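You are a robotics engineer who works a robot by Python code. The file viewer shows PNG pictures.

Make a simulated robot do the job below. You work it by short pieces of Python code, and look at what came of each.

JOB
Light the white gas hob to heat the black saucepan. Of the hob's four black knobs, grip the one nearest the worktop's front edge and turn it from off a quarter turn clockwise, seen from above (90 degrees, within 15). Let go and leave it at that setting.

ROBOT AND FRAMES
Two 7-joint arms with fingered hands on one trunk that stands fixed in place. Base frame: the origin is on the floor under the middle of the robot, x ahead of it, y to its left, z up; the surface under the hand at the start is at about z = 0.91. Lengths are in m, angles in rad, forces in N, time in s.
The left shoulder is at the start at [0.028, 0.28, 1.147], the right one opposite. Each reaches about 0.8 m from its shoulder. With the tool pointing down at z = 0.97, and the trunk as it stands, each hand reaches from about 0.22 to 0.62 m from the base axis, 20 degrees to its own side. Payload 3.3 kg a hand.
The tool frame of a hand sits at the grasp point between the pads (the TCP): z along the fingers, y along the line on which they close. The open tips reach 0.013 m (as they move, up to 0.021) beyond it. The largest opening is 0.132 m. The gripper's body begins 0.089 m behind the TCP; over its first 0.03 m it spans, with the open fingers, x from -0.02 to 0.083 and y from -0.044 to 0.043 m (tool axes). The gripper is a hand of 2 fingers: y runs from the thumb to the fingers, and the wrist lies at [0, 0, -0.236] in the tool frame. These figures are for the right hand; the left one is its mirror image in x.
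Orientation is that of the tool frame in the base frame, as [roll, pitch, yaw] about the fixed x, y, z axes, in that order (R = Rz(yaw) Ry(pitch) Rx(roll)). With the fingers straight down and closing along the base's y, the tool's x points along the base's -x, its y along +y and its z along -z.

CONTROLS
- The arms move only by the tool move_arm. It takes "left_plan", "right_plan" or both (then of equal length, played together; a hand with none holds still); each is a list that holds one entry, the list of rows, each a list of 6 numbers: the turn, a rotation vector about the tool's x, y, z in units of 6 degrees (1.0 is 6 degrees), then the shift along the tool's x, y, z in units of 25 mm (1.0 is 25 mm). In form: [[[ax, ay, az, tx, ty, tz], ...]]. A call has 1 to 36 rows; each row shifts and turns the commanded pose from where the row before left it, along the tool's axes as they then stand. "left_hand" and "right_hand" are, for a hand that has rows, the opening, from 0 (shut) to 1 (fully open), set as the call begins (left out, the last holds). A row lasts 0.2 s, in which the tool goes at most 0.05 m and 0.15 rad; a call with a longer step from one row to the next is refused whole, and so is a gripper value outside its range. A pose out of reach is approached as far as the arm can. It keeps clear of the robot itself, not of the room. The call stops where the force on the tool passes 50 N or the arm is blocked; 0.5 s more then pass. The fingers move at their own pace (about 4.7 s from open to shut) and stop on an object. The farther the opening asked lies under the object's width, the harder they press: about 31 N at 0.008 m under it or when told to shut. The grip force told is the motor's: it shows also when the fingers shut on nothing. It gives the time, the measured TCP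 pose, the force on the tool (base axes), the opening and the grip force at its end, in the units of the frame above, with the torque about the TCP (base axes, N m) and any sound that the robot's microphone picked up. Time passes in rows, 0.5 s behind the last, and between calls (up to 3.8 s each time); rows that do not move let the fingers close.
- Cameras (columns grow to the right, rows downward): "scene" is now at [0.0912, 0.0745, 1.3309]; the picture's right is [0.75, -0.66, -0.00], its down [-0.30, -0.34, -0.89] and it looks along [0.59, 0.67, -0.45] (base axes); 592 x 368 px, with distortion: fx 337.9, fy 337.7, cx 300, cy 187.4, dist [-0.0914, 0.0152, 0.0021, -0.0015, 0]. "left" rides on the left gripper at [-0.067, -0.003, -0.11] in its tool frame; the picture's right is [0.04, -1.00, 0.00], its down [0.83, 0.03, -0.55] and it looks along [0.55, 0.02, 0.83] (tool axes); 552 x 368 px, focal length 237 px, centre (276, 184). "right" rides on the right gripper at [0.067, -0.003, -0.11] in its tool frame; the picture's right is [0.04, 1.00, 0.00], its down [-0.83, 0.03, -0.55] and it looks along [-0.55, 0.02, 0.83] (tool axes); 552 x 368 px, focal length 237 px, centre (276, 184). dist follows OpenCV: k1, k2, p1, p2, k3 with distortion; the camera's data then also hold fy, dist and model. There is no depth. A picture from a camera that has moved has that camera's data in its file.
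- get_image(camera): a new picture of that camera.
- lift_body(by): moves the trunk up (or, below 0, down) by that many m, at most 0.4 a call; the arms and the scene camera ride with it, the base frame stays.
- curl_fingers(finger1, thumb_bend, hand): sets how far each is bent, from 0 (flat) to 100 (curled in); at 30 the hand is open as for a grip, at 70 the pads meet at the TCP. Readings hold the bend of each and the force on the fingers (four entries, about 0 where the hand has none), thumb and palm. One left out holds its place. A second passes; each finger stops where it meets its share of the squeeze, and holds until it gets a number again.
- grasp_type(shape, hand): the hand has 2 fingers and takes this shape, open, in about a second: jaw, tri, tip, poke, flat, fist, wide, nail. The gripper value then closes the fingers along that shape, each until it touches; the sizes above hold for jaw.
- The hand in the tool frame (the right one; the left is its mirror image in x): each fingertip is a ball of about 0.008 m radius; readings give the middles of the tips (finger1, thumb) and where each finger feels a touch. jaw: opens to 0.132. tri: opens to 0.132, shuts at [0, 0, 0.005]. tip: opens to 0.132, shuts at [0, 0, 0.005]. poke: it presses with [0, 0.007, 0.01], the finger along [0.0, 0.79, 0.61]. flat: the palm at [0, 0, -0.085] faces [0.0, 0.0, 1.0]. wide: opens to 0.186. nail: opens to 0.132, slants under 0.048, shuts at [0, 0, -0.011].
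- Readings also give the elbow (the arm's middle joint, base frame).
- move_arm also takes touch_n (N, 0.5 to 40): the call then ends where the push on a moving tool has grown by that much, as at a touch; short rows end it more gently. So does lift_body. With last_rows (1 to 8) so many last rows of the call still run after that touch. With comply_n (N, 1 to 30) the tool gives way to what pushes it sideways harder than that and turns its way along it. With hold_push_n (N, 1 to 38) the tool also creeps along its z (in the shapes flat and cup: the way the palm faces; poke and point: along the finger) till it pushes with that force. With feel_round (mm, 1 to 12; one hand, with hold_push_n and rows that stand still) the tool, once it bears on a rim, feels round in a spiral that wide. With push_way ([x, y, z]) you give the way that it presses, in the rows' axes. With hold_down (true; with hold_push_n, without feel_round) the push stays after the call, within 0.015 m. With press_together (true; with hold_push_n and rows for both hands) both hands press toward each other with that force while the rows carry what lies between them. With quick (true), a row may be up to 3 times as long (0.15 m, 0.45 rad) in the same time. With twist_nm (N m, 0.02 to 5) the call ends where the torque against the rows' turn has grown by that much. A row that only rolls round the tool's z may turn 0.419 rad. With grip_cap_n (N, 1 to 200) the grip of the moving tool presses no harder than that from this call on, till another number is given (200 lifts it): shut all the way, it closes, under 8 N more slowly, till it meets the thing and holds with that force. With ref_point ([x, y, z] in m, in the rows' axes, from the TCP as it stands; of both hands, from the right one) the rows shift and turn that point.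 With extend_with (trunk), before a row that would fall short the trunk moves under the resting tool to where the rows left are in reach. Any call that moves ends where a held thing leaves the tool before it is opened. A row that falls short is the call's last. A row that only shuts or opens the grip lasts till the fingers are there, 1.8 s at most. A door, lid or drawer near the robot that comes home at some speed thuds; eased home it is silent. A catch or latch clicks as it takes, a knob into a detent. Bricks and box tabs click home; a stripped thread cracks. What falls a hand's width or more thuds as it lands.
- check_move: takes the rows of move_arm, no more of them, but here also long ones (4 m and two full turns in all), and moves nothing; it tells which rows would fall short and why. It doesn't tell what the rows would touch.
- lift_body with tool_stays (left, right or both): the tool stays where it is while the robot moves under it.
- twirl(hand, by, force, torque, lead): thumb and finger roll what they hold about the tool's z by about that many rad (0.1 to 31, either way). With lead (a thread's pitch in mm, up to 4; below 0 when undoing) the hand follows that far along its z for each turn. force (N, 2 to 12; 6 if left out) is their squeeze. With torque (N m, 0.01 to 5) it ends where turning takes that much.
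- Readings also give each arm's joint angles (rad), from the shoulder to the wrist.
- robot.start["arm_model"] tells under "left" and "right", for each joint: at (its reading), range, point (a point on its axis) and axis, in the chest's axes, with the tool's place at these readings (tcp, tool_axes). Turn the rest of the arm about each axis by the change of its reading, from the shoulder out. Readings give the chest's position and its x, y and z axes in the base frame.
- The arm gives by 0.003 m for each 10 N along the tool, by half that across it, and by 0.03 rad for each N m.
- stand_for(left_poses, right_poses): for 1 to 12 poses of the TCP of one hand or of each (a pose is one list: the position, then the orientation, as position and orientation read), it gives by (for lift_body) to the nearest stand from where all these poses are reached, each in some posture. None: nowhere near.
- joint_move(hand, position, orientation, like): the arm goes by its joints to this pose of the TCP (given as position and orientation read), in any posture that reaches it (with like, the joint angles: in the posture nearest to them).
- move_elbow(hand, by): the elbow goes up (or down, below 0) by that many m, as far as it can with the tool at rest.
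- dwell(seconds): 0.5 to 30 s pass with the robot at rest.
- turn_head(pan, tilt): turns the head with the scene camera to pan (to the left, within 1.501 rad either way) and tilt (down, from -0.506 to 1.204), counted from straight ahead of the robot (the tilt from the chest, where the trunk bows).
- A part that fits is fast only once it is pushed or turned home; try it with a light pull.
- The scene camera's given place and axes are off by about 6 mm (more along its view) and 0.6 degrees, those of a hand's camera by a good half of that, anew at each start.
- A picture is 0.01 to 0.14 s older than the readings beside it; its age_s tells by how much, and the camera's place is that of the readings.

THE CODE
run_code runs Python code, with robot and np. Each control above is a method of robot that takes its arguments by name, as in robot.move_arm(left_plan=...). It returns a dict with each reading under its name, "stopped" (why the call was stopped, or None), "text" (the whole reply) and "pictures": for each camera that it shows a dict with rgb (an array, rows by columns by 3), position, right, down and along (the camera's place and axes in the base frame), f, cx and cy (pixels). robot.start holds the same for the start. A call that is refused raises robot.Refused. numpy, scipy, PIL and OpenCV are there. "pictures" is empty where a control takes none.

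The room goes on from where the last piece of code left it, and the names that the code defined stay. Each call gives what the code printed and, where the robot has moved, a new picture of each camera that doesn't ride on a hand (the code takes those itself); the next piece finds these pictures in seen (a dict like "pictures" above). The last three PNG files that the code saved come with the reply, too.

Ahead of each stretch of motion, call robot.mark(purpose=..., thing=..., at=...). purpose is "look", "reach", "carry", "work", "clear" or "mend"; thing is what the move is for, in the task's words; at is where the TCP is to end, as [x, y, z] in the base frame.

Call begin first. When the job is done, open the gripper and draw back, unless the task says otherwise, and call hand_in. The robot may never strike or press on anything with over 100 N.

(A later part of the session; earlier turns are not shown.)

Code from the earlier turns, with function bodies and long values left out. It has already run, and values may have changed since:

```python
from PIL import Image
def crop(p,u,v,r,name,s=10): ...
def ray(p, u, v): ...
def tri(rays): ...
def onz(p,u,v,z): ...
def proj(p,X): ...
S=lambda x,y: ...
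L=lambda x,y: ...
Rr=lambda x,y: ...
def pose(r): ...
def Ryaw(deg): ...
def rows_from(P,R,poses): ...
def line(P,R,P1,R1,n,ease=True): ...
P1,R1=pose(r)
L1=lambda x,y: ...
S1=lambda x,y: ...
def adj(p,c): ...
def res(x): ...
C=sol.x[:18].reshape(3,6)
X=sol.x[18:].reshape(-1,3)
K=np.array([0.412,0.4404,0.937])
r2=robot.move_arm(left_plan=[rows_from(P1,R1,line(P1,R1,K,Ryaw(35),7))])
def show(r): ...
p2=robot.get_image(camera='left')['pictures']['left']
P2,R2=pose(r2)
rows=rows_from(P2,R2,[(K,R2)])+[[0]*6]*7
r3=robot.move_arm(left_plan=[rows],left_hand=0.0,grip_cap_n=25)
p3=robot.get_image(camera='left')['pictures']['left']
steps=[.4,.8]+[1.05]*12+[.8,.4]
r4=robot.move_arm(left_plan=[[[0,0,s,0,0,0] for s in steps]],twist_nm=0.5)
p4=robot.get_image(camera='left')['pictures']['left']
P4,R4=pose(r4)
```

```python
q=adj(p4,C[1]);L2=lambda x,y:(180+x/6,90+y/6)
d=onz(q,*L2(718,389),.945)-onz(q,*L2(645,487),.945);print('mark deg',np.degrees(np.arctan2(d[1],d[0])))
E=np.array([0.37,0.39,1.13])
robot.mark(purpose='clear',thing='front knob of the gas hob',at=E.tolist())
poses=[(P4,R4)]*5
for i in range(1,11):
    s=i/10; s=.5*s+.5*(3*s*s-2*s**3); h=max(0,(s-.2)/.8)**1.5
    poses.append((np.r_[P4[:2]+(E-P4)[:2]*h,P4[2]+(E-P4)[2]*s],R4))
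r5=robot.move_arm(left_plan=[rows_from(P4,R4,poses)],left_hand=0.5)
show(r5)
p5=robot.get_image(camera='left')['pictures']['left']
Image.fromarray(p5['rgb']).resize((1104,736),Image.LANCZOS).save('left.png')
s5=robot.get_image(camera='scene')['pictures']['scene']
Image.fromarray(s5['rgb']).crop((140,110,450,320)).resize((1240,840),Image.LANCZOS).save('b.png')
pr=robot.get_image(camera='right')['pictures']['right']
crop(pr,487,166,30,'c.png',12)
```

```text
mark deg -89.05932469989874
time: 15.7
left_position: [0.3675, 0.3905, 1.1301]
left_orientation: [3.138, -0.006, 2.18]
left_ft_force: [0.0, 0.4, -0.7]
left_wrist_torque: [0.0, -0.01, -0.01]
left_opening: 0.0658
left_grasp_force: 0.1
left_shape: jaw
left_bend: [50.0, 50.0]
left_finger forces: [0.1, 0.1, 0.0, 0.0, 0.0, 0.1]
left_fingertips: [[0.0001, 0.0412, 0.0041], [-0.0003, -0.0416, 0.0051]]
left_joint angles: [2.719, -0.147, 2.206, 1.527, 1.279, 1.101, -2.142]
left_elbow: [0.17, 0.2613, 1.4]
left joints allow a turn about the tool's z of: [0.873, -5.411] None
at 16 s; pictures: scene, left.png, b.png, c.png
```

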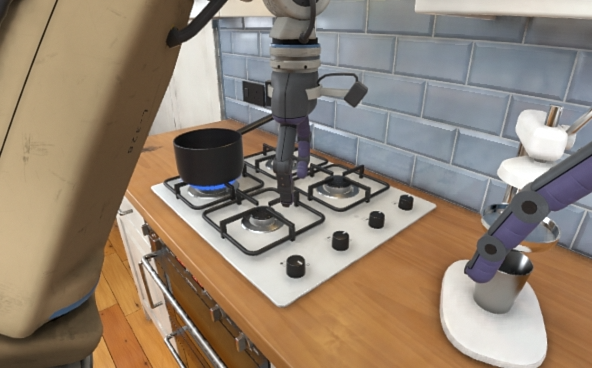

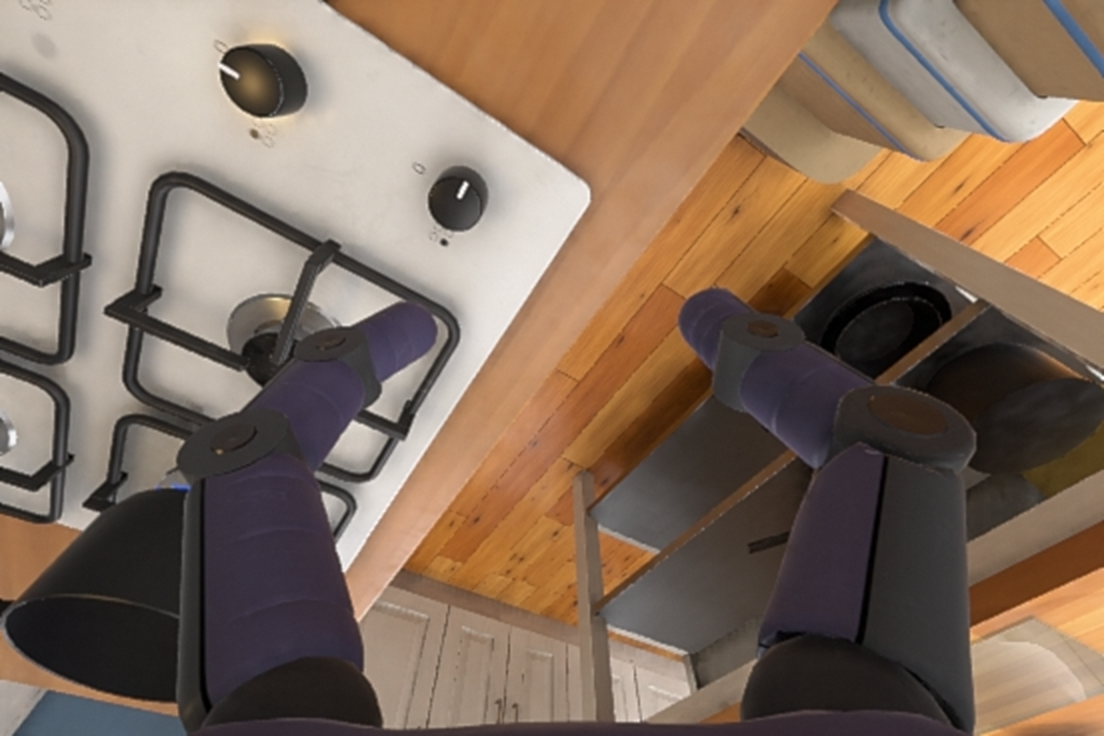

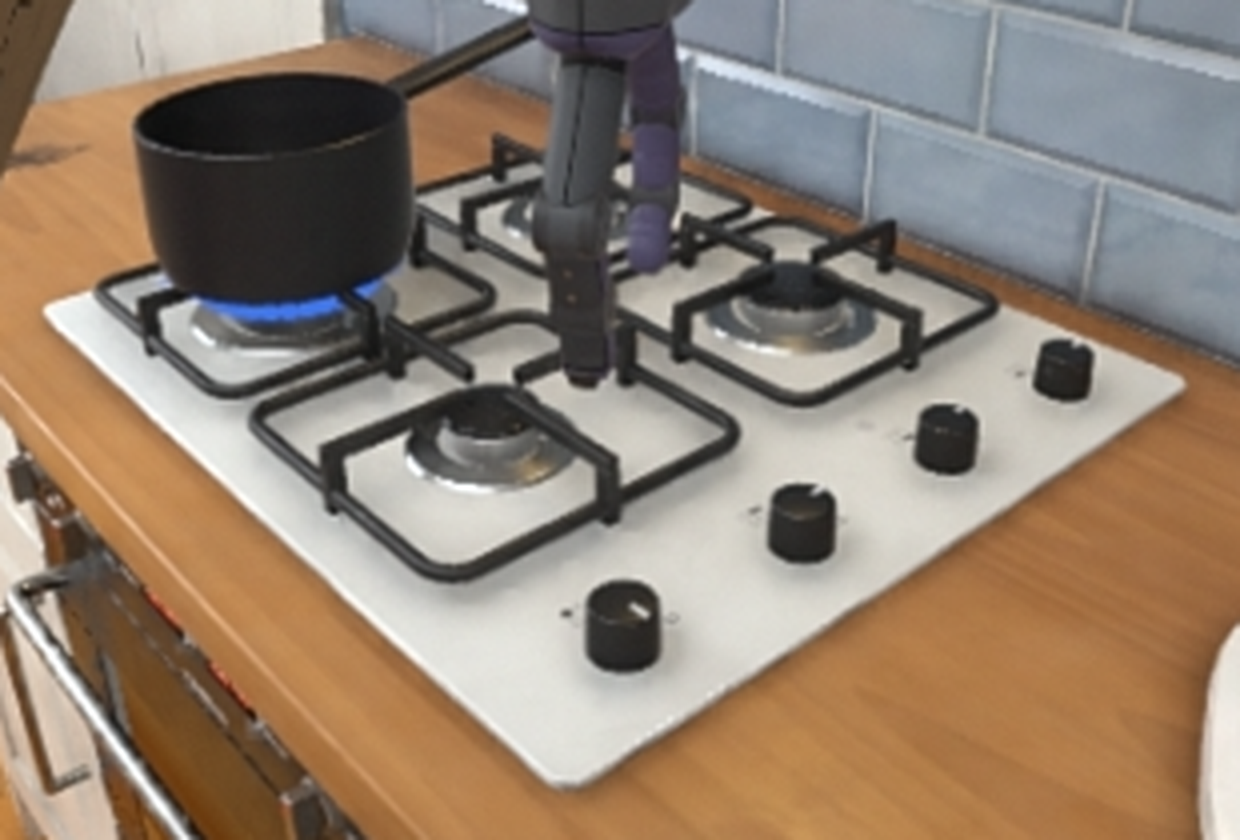

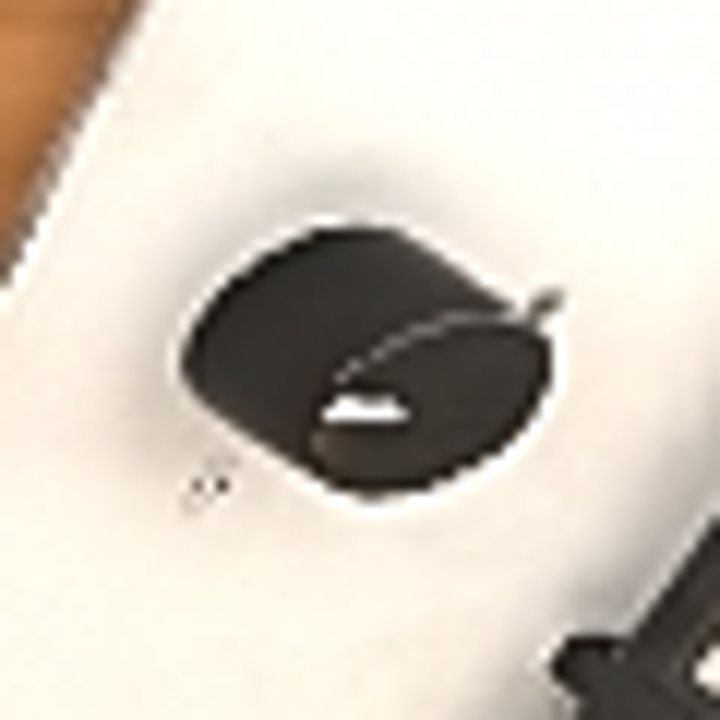

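Request:
hand_in()

```text
Handed in.
```

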